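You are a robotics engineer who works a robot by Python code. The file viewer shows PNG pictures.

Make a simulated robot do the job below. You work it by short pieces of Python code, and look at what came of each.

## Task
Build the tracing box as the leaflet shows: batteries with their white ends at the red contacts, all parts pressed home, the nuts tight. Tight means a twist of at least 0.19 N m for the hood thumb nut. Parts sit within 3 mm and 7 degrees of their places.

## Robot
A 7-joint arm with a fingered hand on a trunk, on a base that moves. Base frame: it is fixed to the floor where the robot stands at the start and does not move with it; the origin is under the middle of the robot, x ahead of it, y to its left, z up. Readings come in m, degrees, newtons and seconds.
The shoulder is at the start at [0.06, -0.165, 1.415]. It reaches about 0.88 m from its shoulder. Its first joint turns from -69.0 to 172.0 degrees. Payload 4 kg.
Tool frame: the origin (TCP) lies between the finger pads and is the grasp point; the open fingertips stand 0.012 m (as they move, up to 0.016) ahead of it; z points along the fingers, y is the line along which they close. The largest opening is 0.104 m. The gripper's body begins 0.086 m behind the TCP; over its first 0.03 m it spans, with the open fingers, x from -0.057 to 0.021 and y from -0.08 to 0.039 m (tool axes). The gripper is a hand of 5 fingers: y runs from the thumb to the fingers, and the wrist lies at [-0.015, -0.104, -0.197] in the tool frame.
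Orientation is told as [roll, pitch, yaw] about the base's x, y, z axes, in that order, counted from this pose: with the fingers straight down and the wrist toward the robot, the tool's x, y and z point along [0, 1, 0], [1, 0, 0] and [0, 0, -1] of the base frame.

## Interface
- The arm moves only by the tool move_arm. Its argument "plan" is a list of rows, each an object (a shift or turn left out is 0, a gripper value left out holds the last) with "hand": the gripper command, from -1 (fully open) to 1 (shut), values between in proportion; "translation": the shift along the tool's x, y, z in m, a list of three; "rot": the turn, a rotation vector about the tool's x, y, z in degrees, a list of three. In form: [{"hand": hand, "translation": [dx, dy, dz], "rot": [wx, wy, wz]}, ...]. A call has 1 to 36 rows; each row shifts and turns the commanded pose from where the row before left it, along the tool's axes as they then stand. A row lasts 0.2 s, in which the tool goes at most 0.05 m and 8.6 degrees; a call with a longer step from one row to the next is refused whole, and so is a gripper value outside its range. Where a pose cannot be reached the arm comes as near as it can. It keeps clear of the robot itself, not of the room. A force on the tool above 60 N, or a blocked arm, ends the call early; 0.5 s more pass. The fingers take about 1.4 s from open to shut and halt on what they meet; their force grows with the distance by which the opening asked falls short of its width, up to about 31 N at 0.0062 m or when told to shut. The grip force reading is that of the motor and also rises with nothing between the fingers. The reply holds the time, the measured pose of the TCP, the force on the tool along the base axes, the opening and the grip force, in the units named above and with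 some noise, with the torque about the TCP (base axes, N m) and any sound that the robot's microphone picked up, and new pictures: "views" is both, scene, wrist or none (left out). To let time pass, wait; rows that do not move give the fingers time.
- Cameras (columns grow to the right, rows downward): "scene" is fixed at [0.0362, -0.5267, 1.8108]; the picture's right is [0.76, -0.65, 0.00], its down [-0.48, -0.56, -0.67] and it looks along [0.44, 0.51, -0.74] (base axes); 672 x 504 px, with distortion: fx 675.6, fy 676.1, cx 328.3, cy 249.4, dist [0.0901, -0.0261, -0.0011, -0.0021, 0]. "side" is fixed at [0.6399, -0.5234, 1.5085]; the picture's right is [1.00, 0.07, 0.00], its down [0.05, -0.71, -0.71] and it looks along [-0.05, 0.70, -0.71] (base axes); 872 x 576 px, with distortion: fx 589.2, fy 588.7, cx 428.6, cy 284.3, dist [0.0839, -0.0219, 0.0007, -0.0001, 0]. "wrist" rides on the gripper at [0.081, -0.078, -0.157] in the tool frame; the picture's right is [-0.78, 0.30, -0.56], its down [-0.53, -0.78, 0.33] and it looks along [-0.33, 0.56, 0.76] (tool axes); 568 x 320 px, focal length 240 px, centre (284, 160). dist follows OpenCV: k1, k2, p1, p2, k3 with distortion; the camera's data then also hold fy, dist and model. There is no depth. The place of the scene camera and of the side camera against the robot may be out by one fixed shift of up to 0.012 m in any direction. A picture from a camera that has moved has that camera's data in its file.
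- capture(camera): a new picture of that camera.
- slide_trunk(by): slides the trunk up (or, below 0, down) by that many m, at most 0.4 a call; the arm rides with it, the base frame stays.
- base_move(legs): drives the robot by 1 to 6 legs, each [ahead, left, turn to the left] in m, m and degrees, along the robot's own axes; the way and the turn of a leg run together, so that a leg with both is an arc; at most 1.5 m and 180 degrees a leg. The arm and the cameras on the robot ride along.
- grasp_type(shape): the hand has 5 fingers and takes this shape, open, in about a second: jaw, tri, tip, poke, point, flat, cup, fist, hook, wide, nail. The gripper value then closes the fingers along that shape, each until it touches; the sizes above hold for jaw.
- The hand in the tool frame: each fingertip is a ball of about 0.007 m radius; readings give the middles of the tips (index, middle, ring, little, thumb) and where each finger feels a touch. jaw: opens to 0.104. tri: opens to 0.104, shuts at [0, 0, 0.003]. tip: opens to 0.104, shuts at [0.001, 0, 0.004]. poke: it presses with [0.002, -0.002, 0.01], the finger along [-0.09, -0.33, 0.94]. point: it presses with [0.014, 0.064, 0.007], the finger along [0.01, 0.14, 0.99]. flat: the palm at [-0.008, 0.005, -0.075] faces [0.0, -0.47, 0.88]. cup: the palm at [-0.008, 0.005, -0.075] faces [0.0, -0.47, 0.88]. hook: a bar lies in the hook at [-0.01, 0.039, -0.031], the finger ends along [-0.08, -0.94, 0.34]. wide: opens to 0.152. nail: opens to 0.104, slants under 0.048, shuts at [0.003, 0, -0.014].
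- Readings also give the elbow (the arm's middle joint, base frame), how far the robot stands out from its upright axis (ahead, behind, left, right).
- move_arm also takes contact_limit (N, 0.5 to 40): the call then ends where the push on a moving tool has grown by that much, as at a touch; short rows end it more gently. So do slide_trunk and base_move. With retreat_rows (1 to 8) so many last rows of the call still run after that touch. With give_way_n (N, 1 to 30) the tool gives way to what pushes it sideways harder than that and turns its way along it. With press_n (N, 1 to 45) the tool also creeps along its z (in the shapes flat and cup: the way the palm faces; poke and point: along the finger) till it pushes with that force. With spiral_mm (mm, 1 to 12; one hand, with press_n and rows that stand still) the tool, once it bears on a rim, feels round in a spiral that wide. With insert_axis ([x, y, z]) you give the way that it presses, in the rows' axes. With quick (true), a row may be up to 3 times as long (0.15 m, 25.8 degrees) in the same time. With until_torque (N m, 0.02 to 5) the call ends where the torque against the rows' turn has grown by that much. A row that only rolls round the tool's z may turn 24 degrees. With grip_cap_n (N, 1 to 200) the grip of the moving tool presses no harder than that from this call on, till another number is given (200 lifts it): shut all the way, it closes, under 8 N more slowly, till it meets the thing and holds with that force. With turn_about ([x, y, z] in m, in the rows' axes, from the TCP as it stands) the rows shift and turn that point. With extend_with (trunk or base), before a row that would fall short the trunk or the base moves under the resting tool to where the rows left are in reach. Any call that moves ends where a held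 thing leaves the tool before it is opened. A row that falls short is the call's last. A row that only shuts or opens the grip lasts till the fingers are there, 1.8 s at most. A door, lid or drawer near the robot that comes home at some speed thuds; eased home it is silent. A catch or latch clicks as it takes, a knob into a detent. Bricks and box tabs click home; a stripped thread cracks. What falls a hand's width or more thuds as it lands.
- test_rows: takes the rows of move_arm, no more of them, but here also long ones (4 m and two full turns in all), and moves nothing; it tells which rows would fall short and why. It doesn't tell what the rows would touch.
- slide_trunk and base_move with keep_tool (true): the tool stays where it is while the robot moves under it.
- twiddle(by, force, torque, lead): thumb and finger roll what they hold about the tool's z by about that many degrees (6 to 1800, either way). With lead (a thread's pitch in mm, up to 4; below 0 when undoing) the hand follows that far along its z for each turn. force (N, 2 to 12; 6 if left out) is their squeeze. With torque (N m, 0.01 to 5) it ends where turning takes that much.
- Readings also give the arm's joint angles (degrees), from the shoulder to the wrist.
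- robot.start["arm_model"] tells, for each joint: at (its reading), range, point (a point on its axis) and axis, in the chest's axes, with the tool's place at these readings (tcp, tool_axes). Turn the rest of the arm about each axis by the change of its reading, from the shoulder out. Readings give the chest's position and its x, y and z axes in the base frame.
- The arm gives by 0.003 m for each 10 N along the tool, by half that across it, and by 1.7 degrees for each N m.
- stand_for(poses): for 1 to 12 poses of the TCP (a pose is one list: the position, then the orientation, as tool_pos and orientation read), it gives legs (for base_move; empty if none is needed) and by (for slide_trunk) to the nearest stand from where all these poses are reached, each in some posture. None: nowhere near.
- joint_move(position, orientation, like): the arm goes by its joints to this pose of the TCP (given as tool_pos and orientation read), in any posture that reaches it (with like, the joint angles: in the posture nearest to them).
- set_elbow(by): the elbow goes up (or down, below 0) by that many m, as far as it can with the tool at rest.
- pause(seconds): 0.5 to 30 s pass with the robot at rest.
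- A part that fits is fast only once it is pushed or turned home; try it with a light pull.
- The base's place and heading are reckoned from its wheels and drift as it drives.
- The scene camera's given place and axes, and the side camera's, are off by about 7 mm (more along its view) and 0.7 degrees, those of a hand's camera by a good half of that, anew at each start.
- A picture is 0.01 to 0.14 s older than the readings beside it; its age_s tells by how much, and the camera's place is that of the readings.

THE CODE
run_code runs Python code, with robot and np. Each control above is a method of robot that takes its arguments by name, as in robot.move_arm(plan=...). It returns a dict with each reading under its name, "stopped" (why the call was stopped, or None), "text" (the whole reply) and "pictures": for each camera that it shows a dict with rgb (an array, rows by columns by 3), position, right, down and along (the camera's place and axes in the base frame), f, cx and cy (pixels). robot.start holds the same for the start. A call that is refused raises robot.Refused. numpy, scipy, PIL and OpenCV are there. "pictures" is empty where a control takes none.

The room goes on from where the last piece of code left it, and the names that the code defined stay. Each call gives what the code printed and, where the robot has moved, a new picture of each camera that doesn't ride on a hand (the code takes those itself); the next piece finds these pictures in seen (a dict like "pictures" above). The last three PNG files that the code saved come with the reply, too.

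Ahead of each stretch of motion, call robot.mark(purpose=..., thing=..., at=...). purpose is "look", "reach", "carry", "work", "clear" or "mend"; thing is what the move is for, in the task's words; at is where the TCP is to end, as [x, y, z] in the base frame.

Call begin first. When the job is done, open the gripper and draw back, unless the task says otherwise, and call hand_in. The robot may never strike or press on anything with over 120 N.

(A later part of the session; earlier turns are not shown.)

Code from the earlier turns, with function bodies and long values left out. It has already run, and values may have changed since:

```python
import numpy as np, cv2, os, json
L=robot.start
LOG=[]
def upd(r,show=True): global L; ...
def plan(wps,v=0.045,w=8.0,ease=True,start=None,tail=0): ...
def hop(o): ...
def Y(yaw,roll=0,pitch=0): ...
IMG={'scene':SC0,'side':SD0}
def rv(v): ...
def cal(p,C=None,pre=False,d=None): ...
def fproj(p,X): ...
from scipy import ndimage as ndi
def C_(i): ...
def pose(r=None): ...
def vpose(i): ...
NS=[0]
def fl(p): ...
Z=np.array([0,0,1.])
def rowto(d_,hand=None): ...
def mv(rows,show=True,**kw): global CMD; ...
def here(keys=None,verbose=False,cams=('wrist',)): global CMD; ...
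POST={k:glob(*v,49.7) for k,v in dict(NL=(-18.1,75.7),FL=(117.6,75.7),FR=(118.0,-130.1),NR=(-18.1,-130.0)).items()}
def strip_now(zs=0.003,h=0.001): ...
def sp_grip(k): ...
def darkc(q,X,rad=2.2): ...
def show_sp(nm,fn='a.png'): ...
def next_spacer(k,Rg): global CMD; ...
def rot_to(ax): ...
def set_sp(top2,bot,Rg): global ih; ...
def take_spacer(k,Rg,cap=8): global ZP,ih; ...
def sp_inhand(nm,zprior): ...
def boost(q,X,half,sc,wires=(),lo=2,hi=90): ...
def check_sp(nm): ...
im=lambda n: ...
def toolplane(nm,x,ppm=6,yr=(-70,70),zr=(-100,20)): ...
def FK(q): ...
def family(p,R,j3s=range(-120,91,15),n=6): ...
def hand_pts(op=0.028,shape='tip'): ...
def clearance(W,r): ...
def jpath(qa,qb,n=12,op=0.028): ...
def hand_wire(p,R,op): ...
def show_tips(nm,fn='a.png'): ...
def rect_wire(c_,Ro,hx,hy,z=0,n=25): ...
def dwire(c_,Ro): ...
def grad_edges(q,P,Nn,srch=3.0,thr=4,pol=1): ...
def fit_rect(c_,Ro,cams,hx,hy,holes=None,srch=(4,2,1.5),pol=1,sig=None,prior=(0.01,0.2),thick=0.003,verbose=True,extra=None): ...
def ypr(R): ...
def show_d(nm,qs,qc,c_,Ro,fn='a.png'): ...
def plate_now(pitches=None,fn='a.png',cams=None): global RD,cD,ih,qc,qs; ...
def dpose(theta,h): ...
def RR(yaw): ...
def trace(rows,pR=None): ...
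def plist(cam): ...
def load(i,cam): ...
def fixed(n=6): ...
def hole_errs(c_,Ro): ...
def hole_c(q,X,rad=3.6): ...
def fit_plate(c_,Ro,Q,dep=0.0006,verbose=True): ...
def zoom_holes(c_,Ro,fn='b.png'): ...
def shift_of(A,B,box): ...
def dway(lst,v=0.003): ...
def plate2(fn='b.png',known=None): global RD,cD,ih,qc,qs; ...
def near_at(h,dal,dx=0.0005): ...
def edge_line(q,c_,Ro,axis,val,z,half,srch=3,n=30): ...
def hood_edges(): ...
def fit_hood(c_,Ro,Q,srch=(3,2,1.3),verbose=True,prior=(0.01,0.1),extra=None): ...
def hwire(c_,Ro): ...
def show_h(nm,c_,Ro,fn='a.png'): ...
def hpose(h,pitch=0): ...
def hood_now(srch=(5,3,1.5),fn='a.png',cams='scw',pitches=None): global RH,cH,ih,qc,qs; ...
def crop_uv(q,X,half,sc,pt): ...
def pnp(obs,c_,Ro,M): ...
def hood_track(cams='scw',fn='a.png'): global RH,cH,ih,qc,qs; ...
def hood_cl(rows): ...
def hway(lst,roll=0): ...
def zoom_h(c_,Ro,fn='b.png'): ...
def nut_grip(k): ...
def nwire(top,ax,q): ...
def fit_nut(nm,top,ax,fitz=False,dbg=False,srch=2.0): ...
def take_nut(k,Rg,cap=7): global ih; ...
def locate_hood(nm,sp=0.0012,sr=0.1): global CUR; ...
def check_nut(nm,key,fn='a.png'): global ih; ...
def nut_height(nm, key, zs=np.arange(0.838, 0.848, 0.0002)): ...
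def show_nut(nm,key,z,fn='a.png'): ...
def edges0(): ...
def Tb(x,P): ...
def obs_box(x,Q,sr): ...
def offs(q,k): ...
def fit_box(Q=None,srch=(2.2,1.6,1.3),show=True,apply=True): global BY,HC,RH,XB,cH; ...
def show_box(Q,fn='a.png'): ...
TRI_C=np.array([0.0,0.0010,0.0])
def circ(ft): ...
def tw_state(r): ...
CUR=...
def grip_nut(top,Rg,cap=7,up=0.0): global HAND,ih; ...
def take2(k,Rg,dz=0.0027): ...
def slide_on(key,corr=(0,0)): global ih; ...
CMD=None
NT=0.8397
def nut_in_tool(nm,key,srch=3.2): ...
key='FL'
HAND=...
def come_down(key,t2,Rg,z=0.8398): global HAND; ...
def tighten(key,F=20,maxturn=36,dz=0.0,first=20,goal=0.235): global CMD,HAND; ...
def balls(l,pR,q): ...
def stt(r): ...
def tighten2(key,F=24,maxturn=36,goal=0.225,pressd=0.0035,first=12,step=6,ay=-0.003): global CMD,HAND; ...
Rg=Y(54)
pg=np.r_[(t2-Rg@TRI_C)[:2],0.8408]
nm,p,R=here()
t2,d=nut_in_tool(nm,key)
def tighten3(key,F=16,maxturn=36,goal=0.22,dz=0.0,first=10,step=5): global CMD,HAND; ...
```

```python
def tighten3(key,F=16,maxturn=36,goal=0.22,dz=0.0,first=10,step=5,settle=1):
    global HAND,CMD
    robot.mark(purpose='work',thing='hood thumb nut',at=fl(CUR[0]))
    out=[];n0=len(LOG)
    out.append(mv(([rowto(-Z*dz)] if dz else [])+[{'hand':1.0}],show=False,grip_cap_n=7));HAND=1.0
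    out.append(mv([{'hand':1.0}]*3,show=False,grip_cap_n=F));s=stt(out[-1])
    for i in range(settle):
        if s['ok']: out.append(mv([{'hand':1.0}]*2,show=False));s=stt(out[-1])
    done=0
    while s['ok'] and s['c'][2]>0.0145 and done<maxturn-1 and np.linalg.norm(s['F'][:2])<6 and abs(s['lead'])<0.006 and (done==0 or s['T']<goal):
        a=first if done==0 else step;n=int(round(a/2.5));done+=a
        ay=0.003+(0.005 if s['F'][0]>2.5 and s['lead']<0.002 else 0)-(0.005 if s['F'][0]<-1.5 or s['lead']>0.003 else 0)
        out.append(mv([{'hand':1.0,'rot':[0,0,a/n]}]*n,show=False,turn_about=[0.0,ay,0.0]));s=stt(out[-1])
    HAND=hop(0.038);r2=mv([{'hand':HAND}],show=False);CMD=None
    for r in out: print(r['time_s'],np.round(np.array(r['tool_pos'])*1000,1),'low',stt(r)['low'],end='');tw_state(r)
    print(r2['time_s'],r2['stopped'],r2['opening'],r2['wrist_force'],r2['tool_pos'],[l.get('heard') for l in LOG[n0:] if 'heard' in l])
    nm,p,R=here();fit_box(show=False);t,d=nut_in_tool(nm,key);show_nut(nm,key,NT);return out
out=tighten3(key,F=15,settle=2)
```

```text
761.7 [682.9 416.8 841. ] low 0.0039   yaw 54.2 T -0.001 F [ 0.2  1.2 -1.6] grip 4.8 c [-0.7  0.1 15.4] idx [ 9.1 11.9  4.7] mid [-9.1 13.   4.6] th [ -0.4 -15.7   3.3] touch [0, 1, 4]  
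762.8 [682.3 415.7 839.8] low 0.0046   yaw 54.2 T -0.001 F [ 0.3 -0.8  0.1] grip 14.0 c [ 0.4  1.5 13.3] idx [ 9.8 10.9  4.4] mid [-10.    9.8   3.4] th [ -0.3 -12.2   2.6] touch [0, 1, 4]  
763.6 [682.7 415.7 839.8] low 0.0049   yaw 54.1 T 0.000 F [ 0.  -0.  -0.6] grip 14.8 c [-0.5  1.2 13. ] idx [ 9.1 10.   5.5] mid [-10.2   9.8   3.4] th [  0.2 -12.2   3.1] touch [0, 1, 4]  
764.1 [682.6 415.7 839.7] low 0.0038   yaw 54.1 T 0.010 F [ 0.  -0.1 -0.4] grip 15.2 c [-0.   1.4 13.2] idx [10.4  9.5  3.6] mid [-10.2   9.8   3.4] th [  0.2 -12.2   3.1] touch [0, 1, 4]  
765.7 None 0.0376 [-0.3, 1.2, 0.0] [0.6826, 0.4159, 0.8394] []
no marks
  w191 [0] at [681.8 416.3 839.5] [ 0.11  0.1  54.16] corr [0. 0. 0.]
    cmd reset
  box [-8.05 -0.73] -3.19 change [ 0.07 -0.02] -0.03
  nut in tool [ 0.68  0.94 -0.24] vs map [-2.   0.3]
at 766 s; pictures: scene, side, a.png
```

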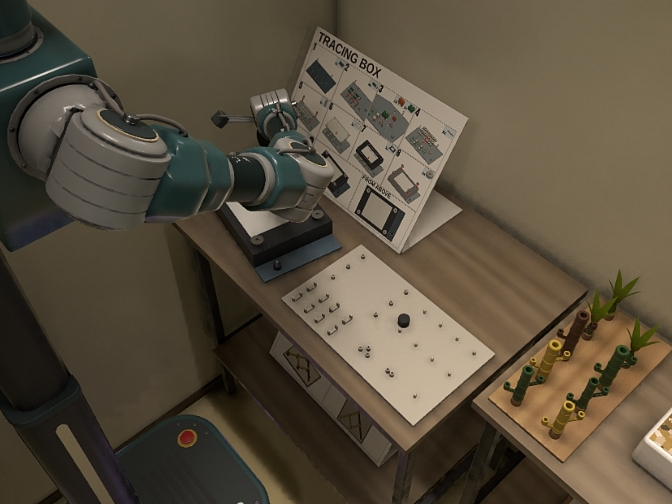

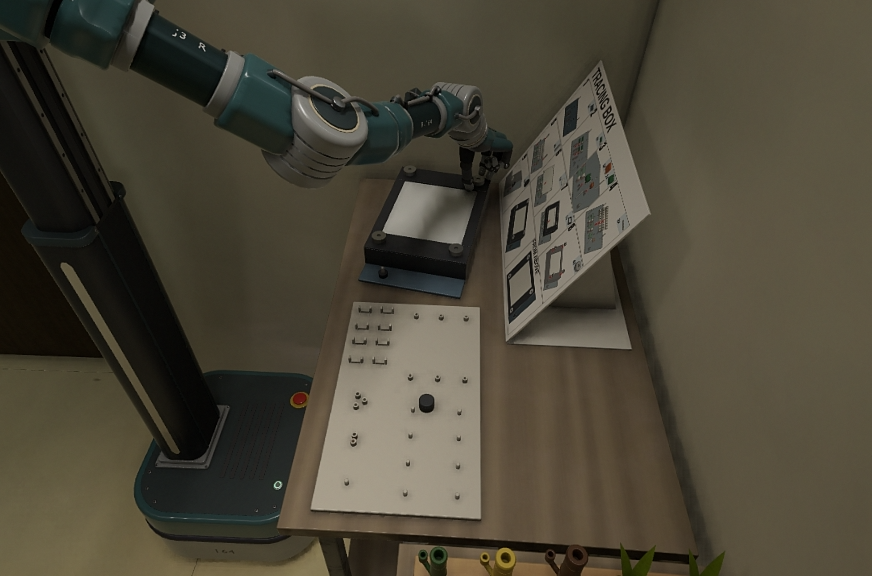

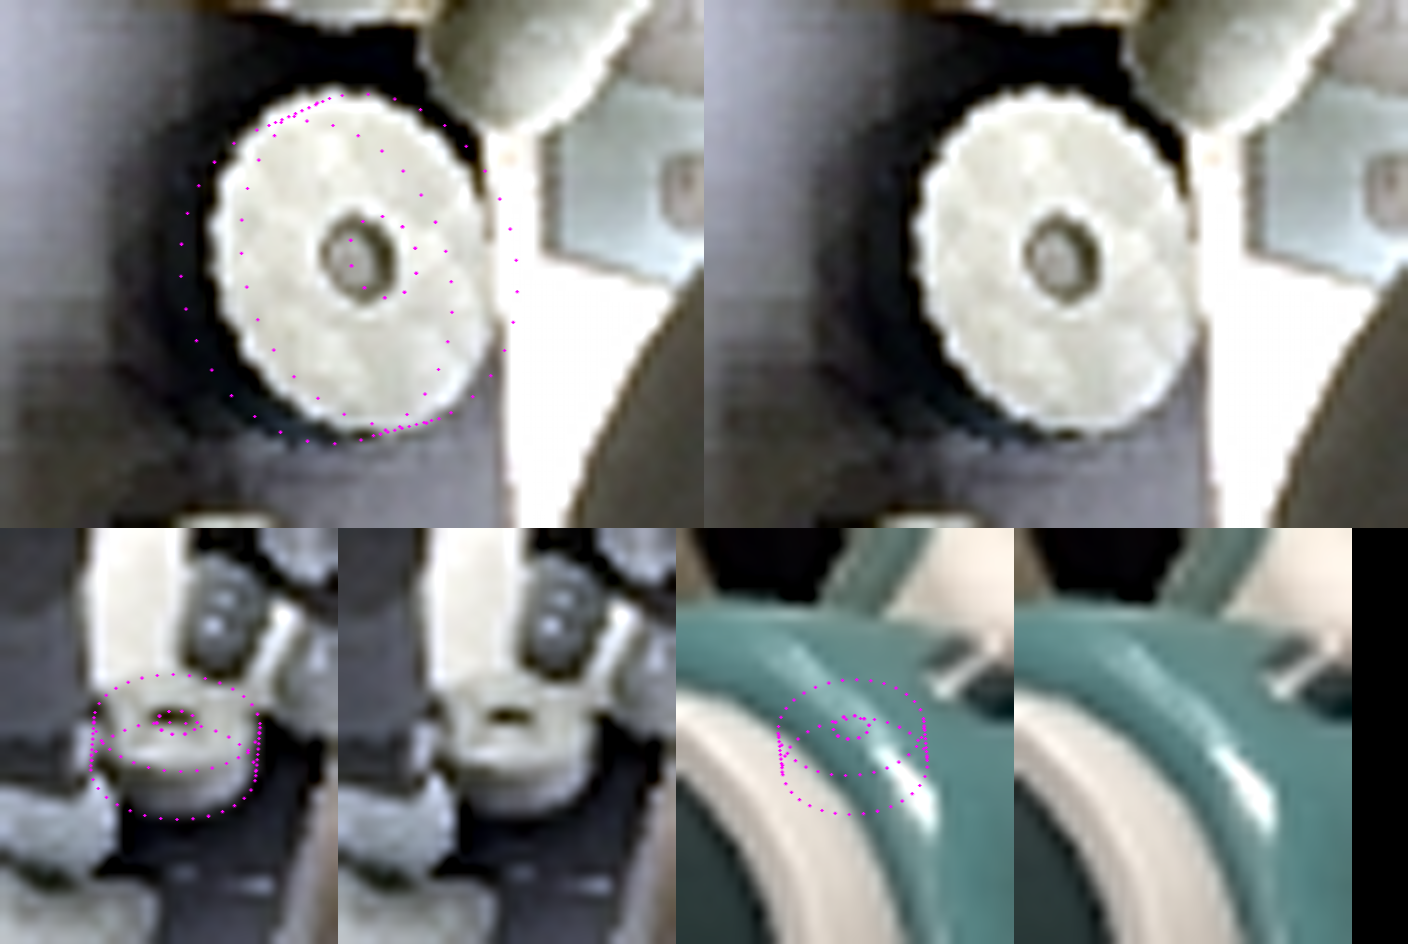

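```python
for l in LOG:
    if l['time_s']>741 and l.get('touch'):
        ft=np.array(l['fingertips'])*1000;s=''
        for i in (0,1,4):
            t=l['touch'][i]
            if t: d=np.array(t)*1000-ft[i];s+=f" | {i}: c{np.round(ft[i],1).tolist()} t{np.round(np.array(t)*1000,1).tolist()} {np.linalg.norm(d):.1f}"
        print(l['time_s'],l['tool_pos'][2],l['gripper_force'],l['opening'],s)
print()
for l in LOG:
    if 300<l['time_s']<741 and l.get('touch') and l['shape']=='tip' and l['touch'][0] and l['touch'][4]:
        ft=np.array(l['fingertips'])*1000;print(l['time_s'],l['gripper_force'],l['opening'],round(ft[0,1]-ft[4,1],1),round((l['touch'][0][1]-l['touch'][4][1])*1000,1))
```

```text
741.7 0.8402 20.2 0.0103  | 0: c[8.8, 10.3, 4.5] t[6.8, 8.8, 3.9] 2.6 | 1: c[-9.5, 12.7, 3.6] t[-6.7, 9.3, 4.1] 4.4 | 4: c[1.0, -15.6, 2.5] t[1.0, -11.7, 2.7] 3.9
743.9 0.841 19.9 0.0032  | 1: c[-7.1, 11.2, 4.9] t[-7.3, 9.8, 5.0] 1.4
746.9 0.8381 2.2 0.0269  | 0: c[9.2, 17.8, 2.0] t[7.3, 16.0, 3.4] 3.0 | 4: c[-0.1, -10.2, -0.3] t[0.7, -7.7, -1.4] 2.8
747.4 0.8399 0.0 0.03  | 0: c[9.4, 21.8, 2.7] t[9.3, 23.0, 10.8] 8.2 | 1: c[-8.9, 21.3, 2.8] t[-8.4, 18.5, 10.9] 8.6
750.2 0.8406 4.9 0.0187  | 0: c[8.8, 15.9, 3.9] t[5.9, 11.6, 4.1] 5.2 | 1: c[-9.8, 15.3, 3.3] t[-5.3, 11.1, 3.8] 6.2 | 4: c[0.8, -18.0, 3.0] t[1.4, -11.2, 3.2] 6.8
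751.1 0.8406 16.7 0.016  | 0: c[8.8, 15.6, 3.5] t[6.3, 12.5, 3.9] 4.0 | 1: c[-10.3, 13.9, 3.9] t[-7.6, 10.5, 3.5] 4.4 | 4: c[-1.3, -16.3, 3.0] t[-0.5, -11.8, 3.6] 4.6
751.6 0.8407 16.8 0.0159  | 0: c[8.8, 15.6, 3.5] t[6.2, 12.4, 5.2] 4.5 | 1: c[-10.3, 13.9, 3.9] t[-6.4, 10.1, 3.9] 5.4 | 4: c[-1.3, -16.3, 3.0] t[-0.5, -12.3, 2.6] 4.1
752.5 0.8407 24.1 0.0107  | 0: c[10.0, 16.0, 4.8] t[8.8, 14.8, 5.0] 1.7 | 4: c[-3.3, -5.4, -0.1] t[-2.3, -4.8, 2.6] 2.9
753.4 0.842 0.0 0.0221  | 4: c[-3.2, -11.4, -0.3] t[-0.7, -8.4, 1.5] 4.3
757.5 0.8414 7.0 0.0174  | 0: c[8.9, 15.0, 5.0] t[7.1, 10.6, 5.6] 4.8 | 1: c[-8.2, 16.4, 4.1] t[-7.7, 12.0, 4.8] 4.5 | 4: c[0.0, -18.0, 3.3] t[-0.6, -12.5, 3.3] 5.5
758.6 0.841 15.9 0.015  | 0: c[10.3, 12.1, 4.5] t[6.5, 9.9, 3.5] 4.5 | 1: c[-8.9, 13.5, 3.7] t[-7.0, 11.4, 3.8] 2.8 | 4: c[0.2, -15.1, 2.0] t[-0.2, -12.4, 2.2] 2.7
761.7 0.841 4.8 0.0107  | 0: c[9.1, 11.9, 4.7] t[8.2, 10.2, 3.9] 2.1 | 1: c[-9.1, 13.0, 4.6] t[-7.5, 11.2, 2.8] 3.0 | 4: c[-0.4, -15.7, 3.3] t[-0.2, -12.0, 2.3] 3.8
762.8 0.8398 14.0 0.0087  | 0: c[9.8, 10.9, 4.4] t[9.5, 10.0, 4.6] 1.0 | 1: c[-10.0, 9.8, 3.4] t[-9.6, 9.6, 3.4] 0.4 | 4: c[-0.3, -12.2, 2.6] t[-0.7, -11.3, 2.4] 1.0
763.6 0.8398 14.8 0.0076  | 0: c[9.1, 10.0, 5.5] t[8.8, 10.4, 4.9] 0.8 | 1: c[-10.2, 9.8, 3.4] t[-9.5, 9.1, 4.2] 1.3 | 4: c[0.2, -12.2, 3.1] t[-0.1, -11.4, 3.6] 1.0
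764.1 0.8397 15.2 0.0073  | 0: c[10.4, 9.5, 3.6] t[8.5, 10.0, 3.2] 2.0 | 1: c[-10.2, 9.8, 3.4] t[-9.0, 9.4, 3.8] 1.3 | 4: c[0.2, -12.2, 3.1] t[-0.1, -10.8, 2.4] 1.6

319.3 7.0 0.0231 35.5 24.9
322.8 7.1 0.0222 35.7 24.5
323.8 6.7 0.0222 35.7 24.6
325.1 7.1 0.0222 35.7 24.1
326.4 6.7 0.0219 35.7 24.1
415.7 28.4 0.016 32.0 23.7
416.2 28.5 0.0152 32.0 24.0
470.1 6.8 0.0231 35.2 24.9
473.3 7.0 0.0214 35.1 25.4
474.1 7.1 0.0214 35.1 26.7
475.8 7.2 0.0212 35.1 24.1
477.1 7.2 0.0212 36.0 23.6
556.7 3.5 0.0225 34.5 24.2
561.7 3.4 0.0231 36.3 25.3
563.0 3.2 0.0231 36.3 24.7
564.5 2.9 0.0231 36.3 24.8
655.1 6.9 0.0213 34.8 23.3
660.4 7.7 0.0189 35.0 23.4
661.4 7.1 0.0189 35.0 23.7
663.6 7.1 0.0188 32.9 25.8
at 766 s; pictures: none, as the robot has not moved
```

```python
def tighten3(key,F=16,maxturn=36,goal=0.22,dz=0.0,first=10,step=5,settle=0,Rmin=0.0158):
    global HAND,CMD
    robot.mark(purpose='work',thing='hood thumb nut',at=fl(CUR[0]))
    out=[];n0=len(LOG)
    out.append(mv(([rowto(-Z*dz)] if dz else [])+[{'hand':1.0}],show=False,grip_cap_n=7));HAND=1.0
    out.append(mv([{'hand':1.0}]*3,show=False,grip_cap_n=F));s=stt(out[-1])
    for i in range(settle):
        if s['ok']: out.append(mv([{'hand':1.0}]*2,show=False));s=stt(out[-1])
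    done=0
    while s['ok'] and s['c'][2]>(Rmin if done==0 else 0.0150) and done<maxturn-1 and np.linalg.norm(s['F'][:2])<6 and abs(s['lead'])<0.006 and (done==0 or s['T']<goal):
        a=first if done==0 else step;n=int(round(a/2.5));done+=a
        ay=0.003+(0.005 if s['F'][0]>2.5 and s['lead']<0.002 else 0)-(0.005 if s['F'][0]<-1.5 or s['lead']>0.003 else 0)
        out.append(mv([{'hand':1.0,'rot':[0,0,a/n]}]*n,show=False,turn_about=[0.0,ay,0.0]));s=stt(out[-1])
    HAND=hop(0.038);r2=mv([{'hand':HAND}],show=False);CMD=None
    for r in out: print(r['time_s'],np.round(np.array(r['tool_pos'])*1000,1),'low',stt(r)['low'],r['opening'],end='');tw_state(r)
    print(r2['time_s'],r2['stopped'],r2['opening'],r2['wrist_force'],r2['tool_pos'],[l.get('heard') for l in LOG[n0:] if 'heard' in l])
    nm,p,R=here();fit_box(show=False);t,d=nut_in_tool(nm,key);show_nut(nm,key,NT);return out
robot.mark(purpose='mend',thing='hood thumb nut',at=fl(CUR[0]+Z*0.0023))
mv([rowto(Z*0.0022),{'hand':HAND}],show=False);nm,p,R=here();t2,d=nut_in_tool(nm,key)
if 0.8412<p[2]<0.8428 and abs(d[0])<0.0016: out=tighten3(key,F=19)
```

```text
no marks
  w192 [0] at [681.9 416.5 841.7] [ 0.14 -0.01 54.19] corr [0. 0. 0.]
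    act-cmd [ 0.1  0.2 -0. ] [ 0.1  -0.03  0.03]
  nut in tool [0.34 1.45 1.95] vs map [-1.3  0.7]
767.7 [681.9 416.2 842. ] low 0.0047 0.0162   yaw 54.2 T 0.031 F [-0.5  0.7  0.2] grip 4.9 c [ 0.6  1.  17.7] idx [ 9.2 16.5  3.8] mid [-8.5 16.2  5.7] th [ -0.3 -17.1   3.6] touch [0, 1, 4]  
769.2 [681.9 416.1 841.9] low 0.0039 0.016   yaw 54.2 T -0.001 F [1.1 1.5 0.1] grip 13.1 c [ 0.6  1.5 17.1] idx [ 9.1 16.4  3.9] mid [-8.  16.3  4.5] th [ -0.2 -16.    3.6] touch [0, 1, 4]  
770.3 [681.1 415.5 842.2] low 0.0047 0.0155   yaw 44.3 T 0.099 F [1.4 0.3 2.5] grip 19.2 c [-0.6  0.9 17.1] idx [ 9.  15.   4.2] mid [-8.  16.3  4.5] th [ -1.2 -16.6   3.2] touch [0, 1, 4]  
771.1 [681.  415.6 842.4] low 0.0033 0.0154   yaw 39.3 T 0.136 F [2.5 0.5 4.1] grip 18.9 c [-0.6  1.3 16.7] idx [ 9.  15.   4.2] mid [-8.  16.3  4.5] th [ -2.4 -15.7   2.5] touch [0, 1, 4]  
771.7 [681.1 415.8 842.2] low 0.0041 0.0153   yaw 34.4 T 0.138 F [1.  0.5 1.8] grip 18.7 c [-1.   1.3 16.6] idx [ 9.2 14.4  4.8] mid [-8.  16.3  4.5] th [ -2.4 -15.7   2.5] touch [0, 1, 4]  
772.6 [680.9 415.2 842.3] low 0.0039 0.0149   yaw 29.3 T 0.201 F [-0.4  2.7  1.9] grip 19.1 c [-0.   2.  16.4] idx [ 9.1 15.6  4.5] mid [-8.  16.3  4.5] th [ -1.8 -14.7   2.9] touch [0, 1, 4]  
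773.3 [680.7 415.4 842.2] low 0.0045 0.0149   yaw 24.5 T 0.173 F [-1.5  2.7  1.7] grip 18.7 c [-0.   2.  16.4] idx [ 9.1 15.6  4.5] mid [-8.  16.3  4.5] th [ -1.8 -14.7   2.9] touch [0, 1, 4]  
774.0 [680.7 415.3 842.2] low 0.0039 0.0152   yaw 19.3 T 0.171 F [-0.5  2.4  1. ] grip 19.4 c [-0.   2.1 16.3] idx [ 9.1 15.6  4.5] mid [-8.  16.3  4.5] th [ -0.8 -14.6   3.1] touch [0, 1, 4]  
775.7 None 0.0378 [-0.5, 0.8, 0.1] [0.6796, 0.4172, 0.8443] []
no marks
  w193 [0] at [680.3 417.7 844.4] [ 0.17  0.39 18.96] corr [0. 0. 0.]
    cmd reset
  box [-8.08 -0.75] -3.26 change [-0.02 -0.03] -0.07
  nut in tool [-1.29  3.49  4.72] vs map [0.1 0.6]
at 776 s; pictures: scene, side, a.png
```

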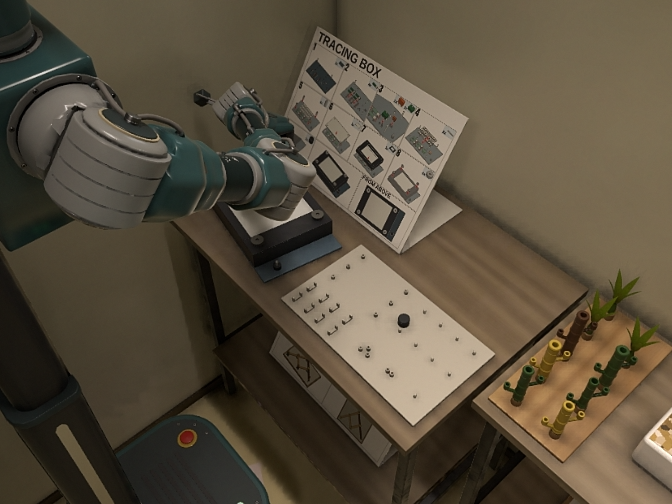

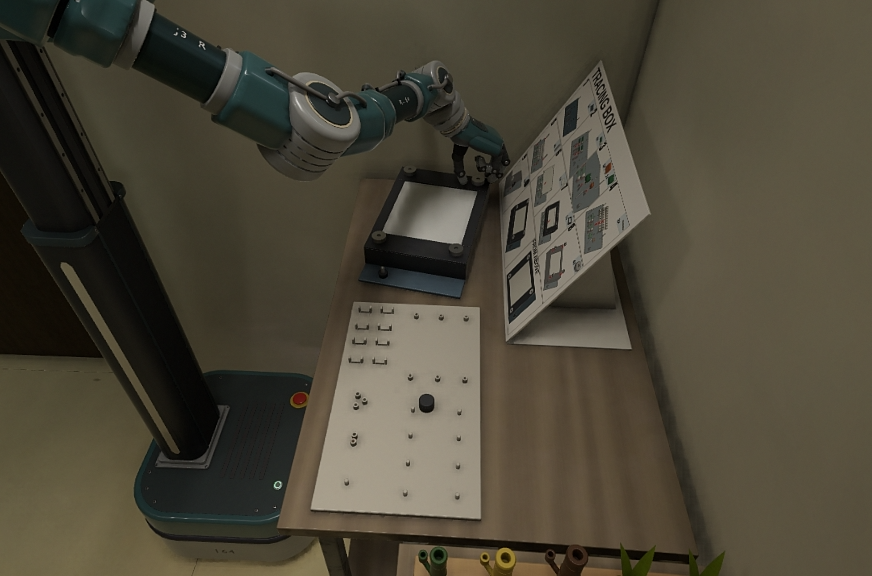

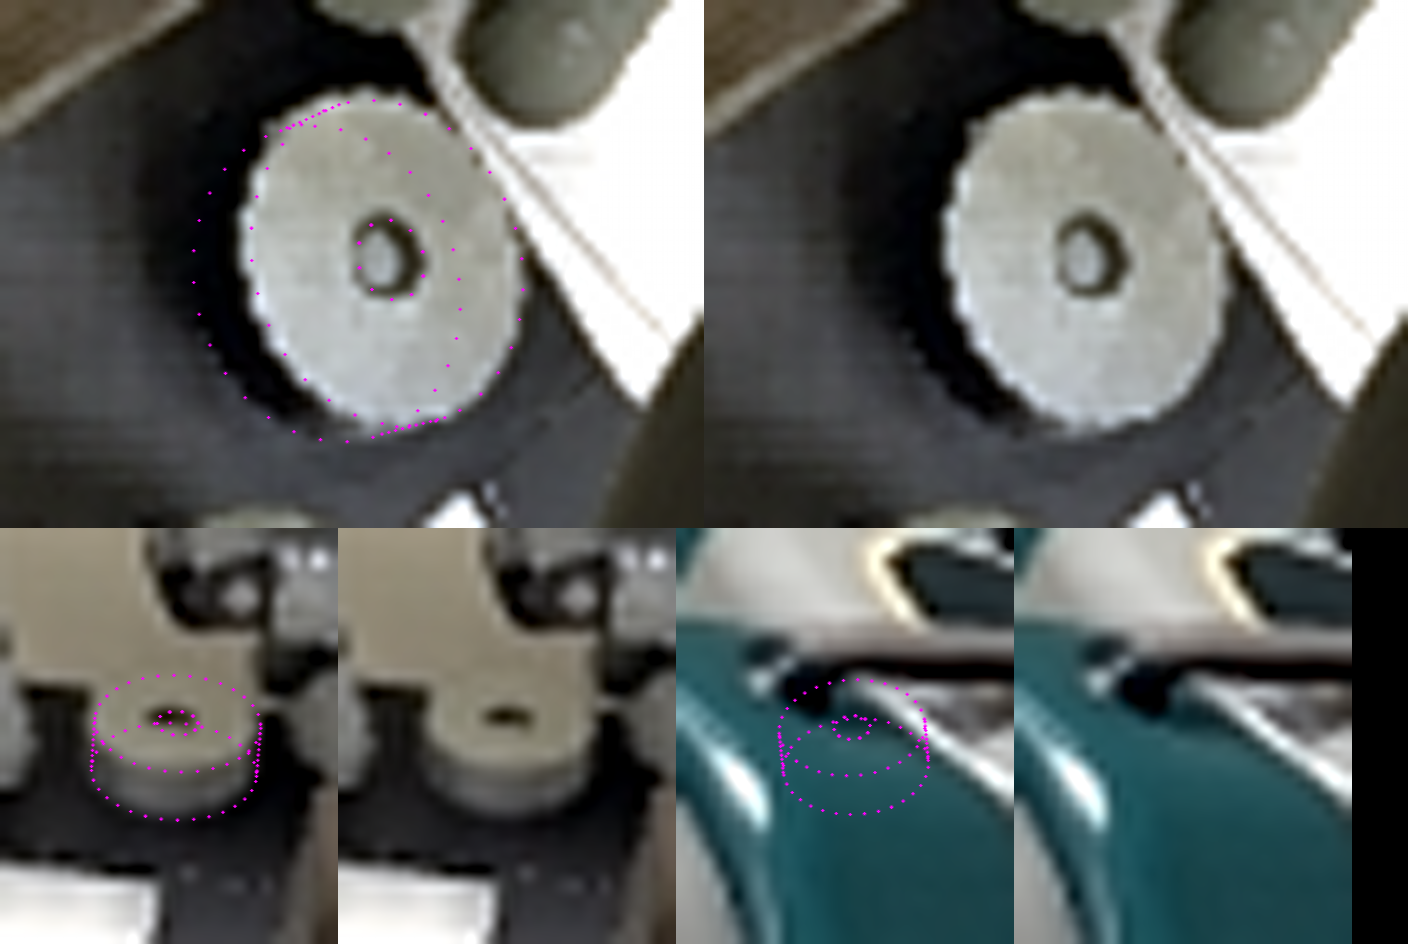

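```python
def polar(nm,key,t=None,rgb=None):
    global CUR
    Cs=CUR;CUR=vpose(nm);t=fit_nut(nm,np.r_[POST[key][:2],NT],Z,srch=3.6) if t is None else t;CUR=Cs
    q=C_(nm);A=np.asarray(q['rgb'] if rgb is None else rgb,np.float32).mean(2)
    th=np.radians(np.arange(0,360,1.0));rs=np.arange(0.0035,0.0145,0.00025)
    P=t+np.stack([np.outer(rs,np.cos(th)),np.outer(rs,np.sin(th)),np.zeros((len(rs),len(th)))],-1)
    uv=fproj(q,P.reshape(-1,3));return ndi.map_coordinates(A,uv[:,::-1].T,order=3).reshape(len(rs),len(th)),rs
ims=[];SP={}
for n_ in ('w186','w189','w190','w191','w192','w193'):
    B,rs=polar(n_,'FL');e=B[(rs>0.0116)&(rs<0.0131)].mean(0)/B[(rs>0.009)&(rs<0.011)].mean()
    e=e-ndi.gaussian_filter1d(e,6,mode='wrap');f=np.fft.rfft(e);SP[n_]=f
    k=np.argsort(-np.abs(f[12:60]))[:3]+12;print(n_,[(int(i),round(abs(f[i]),2),round(np.degrees(np.angle(f[i]))))for i in k])
    H=B-ndi.gaussian_filter(B,(3,12),mode='wrap');ims.append(np.clip(128+H*18,0,255))
from PIL import Image
Image.fromarray(np.vstack(ims).astype(np.uint8)).resize((1440,len(rs)*6*4),Image.BICUBIC).save('a.png')
```

```text
w186 [(24, np.float32(10.67), 109), (14, np.float32(8.39), -101), (12, np.float32(6.62), 158)]
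w189 [(24, np.float32(15.05), -86), (23, np.float32(7.1), 21), (25, np.float32(4.57), 88)]
w190 [(24, np.float32(15.6), -84), (23, np.float32(8.58), 38), (33, np.float32(4.79), -41)]
w191 [(24, np.float32(16.02), 116), (23, np.float32(8.17), -131), (26, np.float32(4.11), 59)]
w192 [(24, np.float32(14.41), 116), (23, np.float32(4.86), -140), (17, np.float32(3.52), -24)]
w193 [(24, np.float32(16.5), -109), (26, np.float32(6.25), -82), (23, np.float32(4.29), -40)]
at 776 s; pictures: a.png
```

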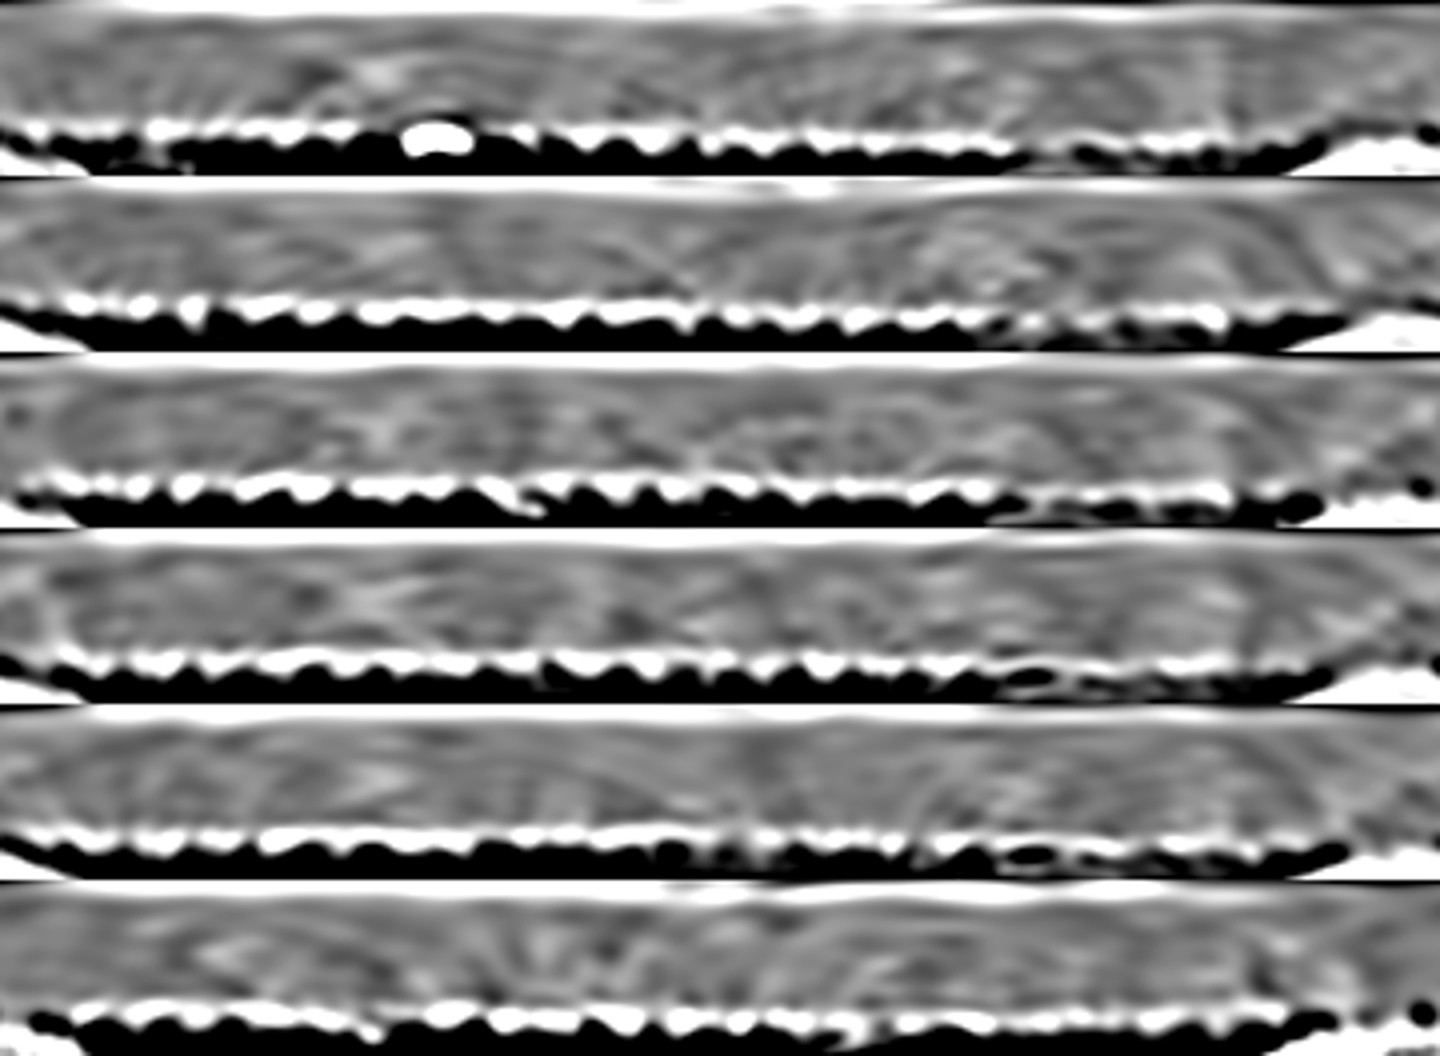

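```python
def knurl(q,key,Rt,pt):
    """phase of the 24 teeth (degrees of nut turn, clockwise, mod 15) from a calibrated wrist picture"""
    global CUR
    A=np.asarray(q['rgb'],np.float32).mean(2);IMG['_k']=q;Cs=CUR;CUR=(pt,Rt)
    Csave=globals()['C_'];globals()['C_']=lambda n:q
    try: t=fit_nut('_k',np.r_[POST[key][:2],NT],Z,srch=3.2)
    finally: globals()['C_']=Csave;CUR=Cs
    th=np.radians(np.arange(0,360,1.0));rs=np.arange(0.009,0.0135,0.00025)
    P=t+np.stack([np.outer(rs,np.cos(th)),np.outer(rs,np.sin(th)),np.zeros((len(rs),len(th)))],-1)
    B=ndi.map_coordinates(A,fproj(q,P.reshape(-1,3))[:,::-1].T,order=3).reshape(len(rs),len(th))
    e=B[(rs>0.0116)&(rs<0.0131)].mean(0)/B[rs<0.011].mean();e=e-ndi.gaussian_filter1d(e,6,mode='wrap');f=np.fft.rfft(e)[24]
    return round(float(np.degrees(np.angle(f))%360/24),1),round(float(abs(f)),1)
def rawq(pic):
    q=dict(pic);q['cam']='wrist';q['L']={k:v for k,v in L.items() if k!='pictures'};q['rgb']=np.asarray(q['rgb'],np.float32);return q
def stroke(key,F=23,maxturn=35,goal=0.23,first=12.5,step=5):
    global HAND,CMD
    robot.mark(purpose='work',thing='hood thumb nut',at=fl(CUR[0]))
    k0=knurl(C_(f'w{NS[0]}'),key,CUR[1],CUR[0]);out=[];n0=len(LOG);pics={}
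    out.append(mv([{'hand':1.0}],show=False,grip_cap_n=7));HAND=1.0
    out.append(mv([{'hand':1.0}]*3,show=False,grip_cap_n=F));s=stt(out[-1])
    done=0;Ts=[0]
    while s['ok'] and s['c'][2]>(0.0158 if done==0 else 0.0150) and done<maxturn-1 and np.linalg.norm(s['F'][:2])<6 and abs(s['lead'])<0.006 and not(np.mean(Ts[-2:])>=goal or Ts[-1]>=goal+0.03):
        a=first if done==0 else min(step,maxturn-done);n=max(1,int(round(a/2.5)));done+=a
        ay=0.003+(0.005 if s['F'][0]>2.5 and s['lead']<0.002 else 0)-(0.005 if s['F'][0]<-1.5 or s['lead']>0.003 else 0)
        out.append(mv([{'hand':1.0,'rot':[0,0,a/n]}]*n,show=False,turn_about=[0.0,ay,0.0],views='wrist'));s=stt(out[-1]);Ts.append(s['T'])
    HAND=hop(0.038);r2=mv([{'hand':HAND}],show=False);CMD=None
    print('knurl before',k0)
    for r in out:
        kk=''
        if 'wrist' in r.get('pictures',{}):
            try: p_,R_=pose(r);kk=knurl(cal(rawq(r['pictures']['wrist']),None,False,None),key,R_,p_)
            except Exception as e: kk=repr(e)
        print(r['time_s'],round(r['tool_pos'][2]*1000,1),kk,end='');tw_state(r)
    print(r2['time_s'],r2['stopped'],r2['opening'],r2['wrist_force'],r2['tool_pos'],[l.get('heard') for l in LOG[n0:] if 'heard' in l])
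    nm,p,R=here();fit_box(show=False);t,d=nut_in_tool(nm,key);print('knurl after',knurl(C_(nm),key,R,p));show_nut(nm,key,NT);return out
def reset_hand(key,yaw,z,zaim=None):
    """open fingers round the nut: turn back, centre and set the height"""
    t2,d=nut_in_tool(f'w{NS[0]}',key);Rg=Y(yaw);pg=np.r_[(t2-Rg@TRI_C)[:2],z if zaim is None else zaim]
    robot.mark(purpose='reach',thing='hood thumb nut',at=fl(pg))
    mv(plan([(pg,Rg,None,0.005)],start=CUR,w=5,tail=2),show=False)
    for i in range(2):
        nm,p,R=here();t2,d=nut_in_tool(nm,key);e=np.r_[(R@(d-TRI_C))[:2],z-p[2]]
        if abs(e[2])<0.0007 and abs(d[0])<0.0013 and abs(d[1]-0.001)<0.002: return True
        if i==0: mv([rowto(e*0.85),{'hand':HAND}],show=False)
    return abs(e[2])<0.001 and abs(d[0])<0.0017
ok=reset_hand(key,54,0.8419,0.843);print(ok)
if ok: out=stroke(key)
```

```text
  nut in tool [-1.29  3.49  4.72] vs map [0.1 0.6]
no marks
  w194 [0] at [684.8 417.  840.9] [-0.21 -0.09 53.8 ] corr [0. 0. 0.]
    act-cmd [ 1.4  0.1 -2.1] [-0.05 -0.23 -0.2 ]
  nut in tool [ 1.81 -0.08  1.18] vs map [-0.6  0.9]
no marks
  w195 [0] at [682.4 416.6 842.2] [-0.26 -0.12 53.85] corr [0. 0. 0.]
    act-cmd [ 0.7 -0.4 -1.7] [-0.06 -0.28 -0.15]
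  nut in tool [-0.09  1.8   2.47] vs map [-0.4  0.9]
True
knurl before (10.1, 12.9)
780.8 842.0    yaw 53.8 T 0.028 F [-1.3  4.2 -1.6] grip 7.3 c [-0.3 -0.7 17.8] idx [ 8.8 14.6  4.6] mid [-8.6 15.1  4.4] th [  0.  -18.9   2.6] touch [0, 1, 4]  
781.6 841.9    yaw 54.1 T 0.025 F [ 0.3  2.  -0.1] grip 22.8 c [-2.2  1.  16.7] idx [ 8.5 13.8  3.5] mid [-10.2  15.7   4.3] th [  1.1 -15.8   2.8] touch [0, 1, 4]  
782.9 842.1 (11.2, 5.7)   yaw 41.9 T 0.086 F [1.7 1.  0.4] grip 22.5 c [-2.2  1.2 16.5] idx [ 8.5 13.8  3.5] mid [-10.2  15.7   4.3] th [ -2.4 -15.7   2. ] touch [0, 1, 4]  
783.7 840.9 (11.2, 7.7)   yaw 36.5 T 0.139 F [ 1.6  1.1 -0.8] grip 23.6 c [ 0.1  0.9 16.4] idx [10.7 13.4  4.3] mid [-7.1 15.6  5.1] th [ -2.4 -15.7   2. ] touch [0, 1, 4]  
784.4 843.3 (10.1, 7.6)   yaw 31.9 T 0.130 F [0.4 0.6 0.1] grip 22.6 c [-0.8  0.2 16.6] idx [11.2 11.7  3.4] mid [-7.1 15.6  5.1] th [ -1.1 -16.8   1. ] touch [0, 1, 4]  
785.1 841.9 (0.6, 8.3)   yaw 27.1 T 0.219 F [2.2 2.6 0.1] grip 23.0 c [-3.1  1.2 16.8] idx [ 9.9 11.8  3.7] mid [-9.8 16.6  4.2] th [  0.2 -15.7   1.3] touch [0, 1, 4]  
785.7 841.9 (5.2, 8.2)   yaw 22.3 T 0.271 F [ 2.9  1.8 -0.3] grip 23.2 c [-3.1  1.2 16.8] idx [ 9.9 11.8  3.7] mid [-9.8 16.6  4.2] th [  0.2 -15.7   1.3] touch [0, 1, 4]  
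787.4 None 0.0387 [-0.4, -0.3, 0.1] [0.6832, 0.4174, 0.8425] []
no marks
  w196 [0] at [682.9 417.8 842.5] [ 0.06 -0.1  21.73] corr [0. 0. 0.]
    cmd reset
  box [-8.13 -0.74] -3.19 change [-0.05  0.01] 0.07
  nut in tool [-0.11  1.57  2.85] vs map [0.7 1.1]
knurl after (4.3, 14.3)
at 787 s; pictures: scene, side, a.png
```

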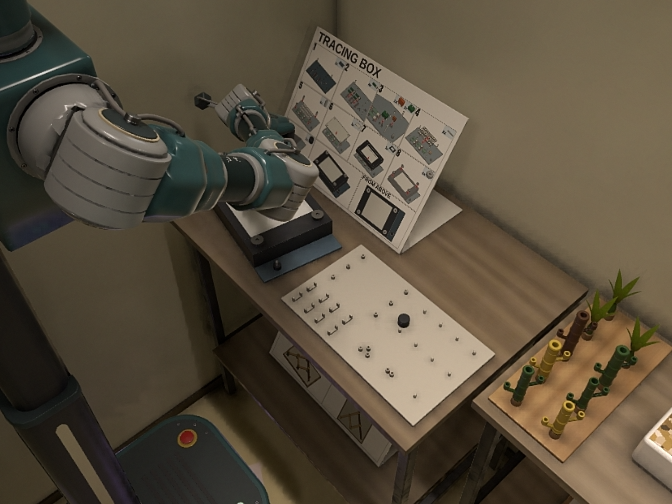

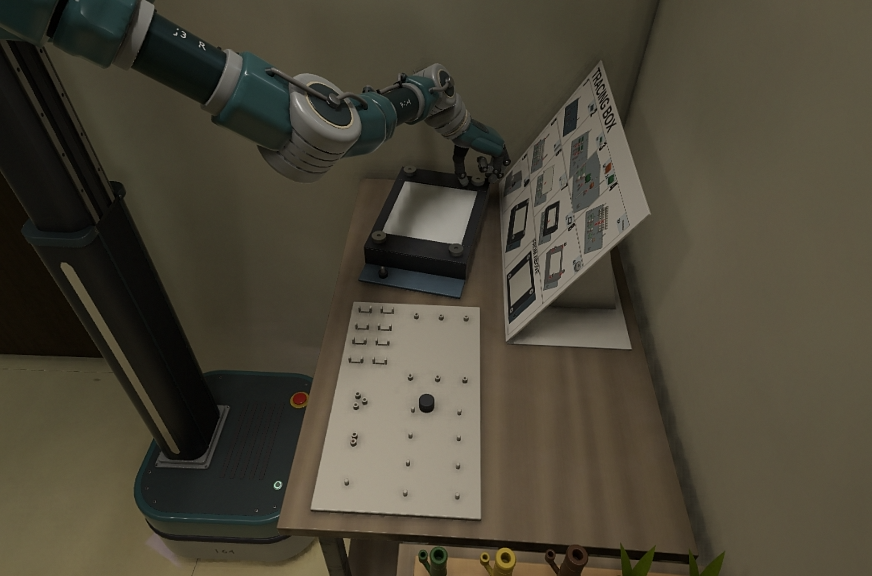

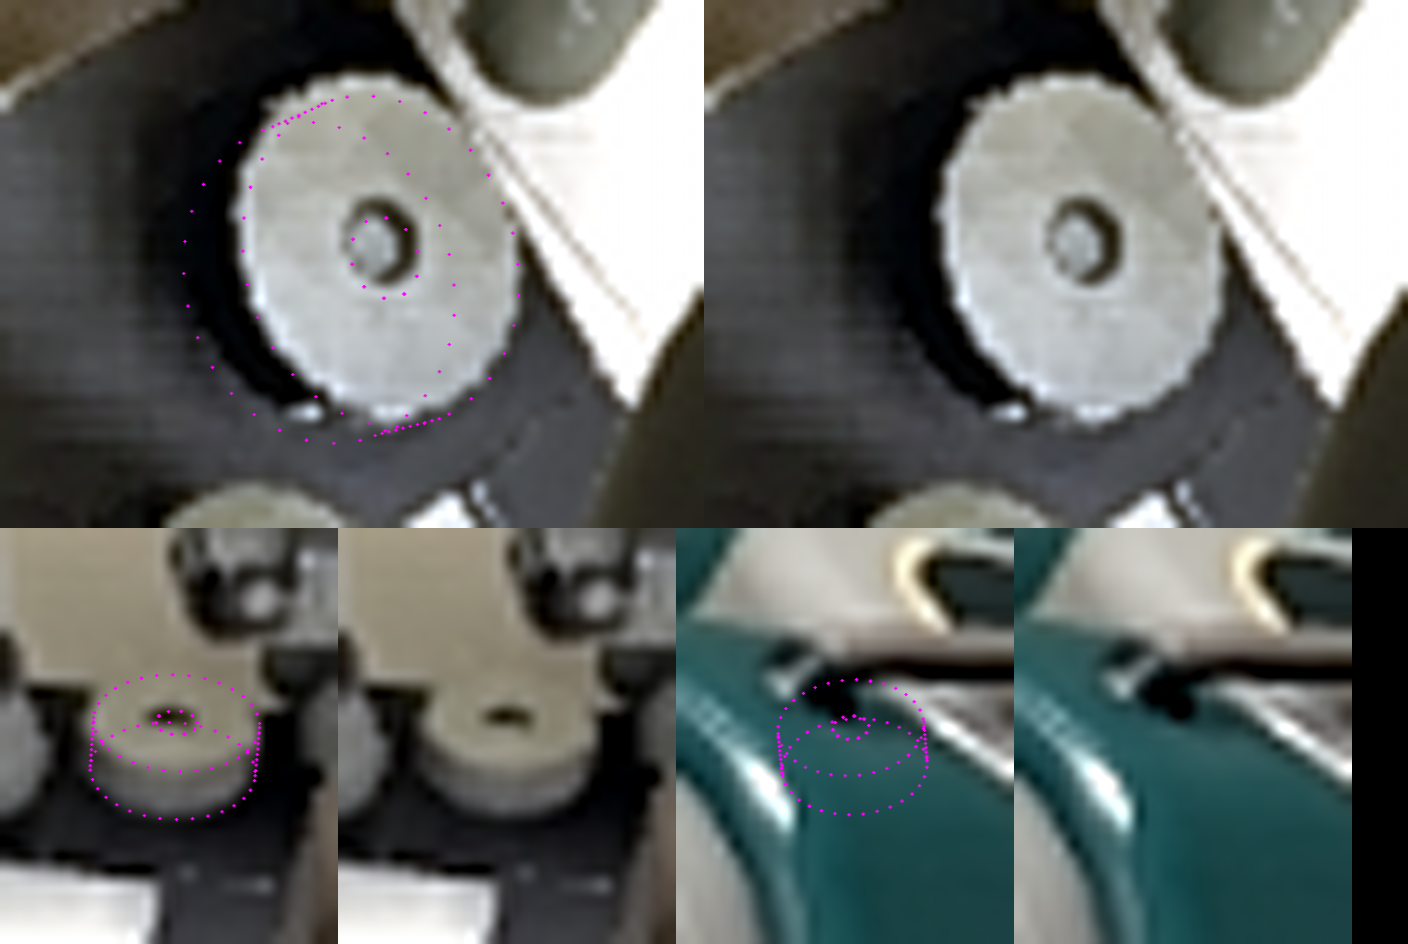

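```python
def goto_nut(k,yaw,z,via=()):
    global key
    key=k;Rg=Y(yaw);p,R=CUR;pg=np.r_[(POST[k]-Rg@TRI_C)[:2],z];d_=(pg-p)[:2];d_=np.r_[d_/np.linalg.norm(d_),0]
    rows=plan([(p+Z*0.016,R@rv([0,0,-0.06]),None,0.009),(p+Z*0.023+d_*0.015,R@rv([0,0,-0.16]),None,0.02)]+list(via)+[(pg+Z*0.023-d_*0.012,Rg,None,0.04),(pg+Z*0.016,Rg,None,0.012)],start=CUR,tail=2)
    t_=robot.test_rows(plan=rows)['text']
    if not t_.startswith('every row'): print(t_);return False
    robot.mark(purpose='reach',thing='hood thumb nut',at=fl(pg))
    mv(rows,show=False);nm,p,R=here();t2,d=nut_in_tool(nm,key,srch=4.0);print(L['joint angles'],L["joints allow a turn about the tool's z of"])
    pg=np.r_[(t2-Rg@TRI_C)[:2],z]
    r=mv(plan([(pg+Z*0.010,Rg,None,0.004),(pg,Rg,None,0.004)],start=CUR,ease=False,tail=1),show=False,contact_limit=3)
    for i in range(2):
        nm,p,R=here();t2,d=nut_in_tool(nm,key);e=np.r_[(R@(d-TRI_C))[:2],z-p[2]]
        if abs(e[2])<0.0008 and abs(d[0])<0.0013 and abs(d[1]-0.001)<0.002: return True
        if i==0: mv([rowto(e*0.85),{'hand':HAND}],show=False)
    return abs(e[2])<0.001 and abs(d[0])<0.0017
ok=goto_nut('NL',64,0.8419);print(ok,L['fingertips'],L['wrist_force']);show_nut(f'w{NS[0]}',key,NT)
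```

```text
no marks
  w197 [0] at [548.7 440.5 856.6] [-0.21  0.3  63.95] corr [0. 0. 0.]
    act-cmd [-1.  -0.  -1.3] [-0.36 -0.05 -0.05]
  nut in tool [ 0.62  0.47 16.89] vs map [-1.8 -0.3]
[52.5, 0.0, -97.9, 79.1, 34.3, -44.3, 32.0] [70.0, -20.0]
no marks
  w198 [0] at [547.7 441.  842.9] [ 0.11 -0.29 63.91] corr [0. 0. 0.]
    act-cmd [-1.3  0.8 -0.3] [-0.05 -0.08 -0.14]
  nut in tool [-0.83  1.33  3.23] vs map [-1.2  0.5]
no marks
  w199 [0] at [547.6 440.7 842.9] [ 0.15 -0.32 63.92] corr [0. 0. 0.]
    act-cmd [-2.1  0.5  0.5] [-0.01 -0.06 -0.13]
  nut in tool [-0.51  1.73  3.17] vs map [-1.3  0.7]
True [[0.0084, 0.0255, 0.0044], [-0.0096, 0.0272, 0.0046], [-0.0248, -0.0072, -0.0563], [-0.0358, -0.0089, -0.062], [-0.0002, -0.0273, 0.003]] [0.4, -0.6, 0.4]
at 792 s; pictures: scene, side, a.png
```

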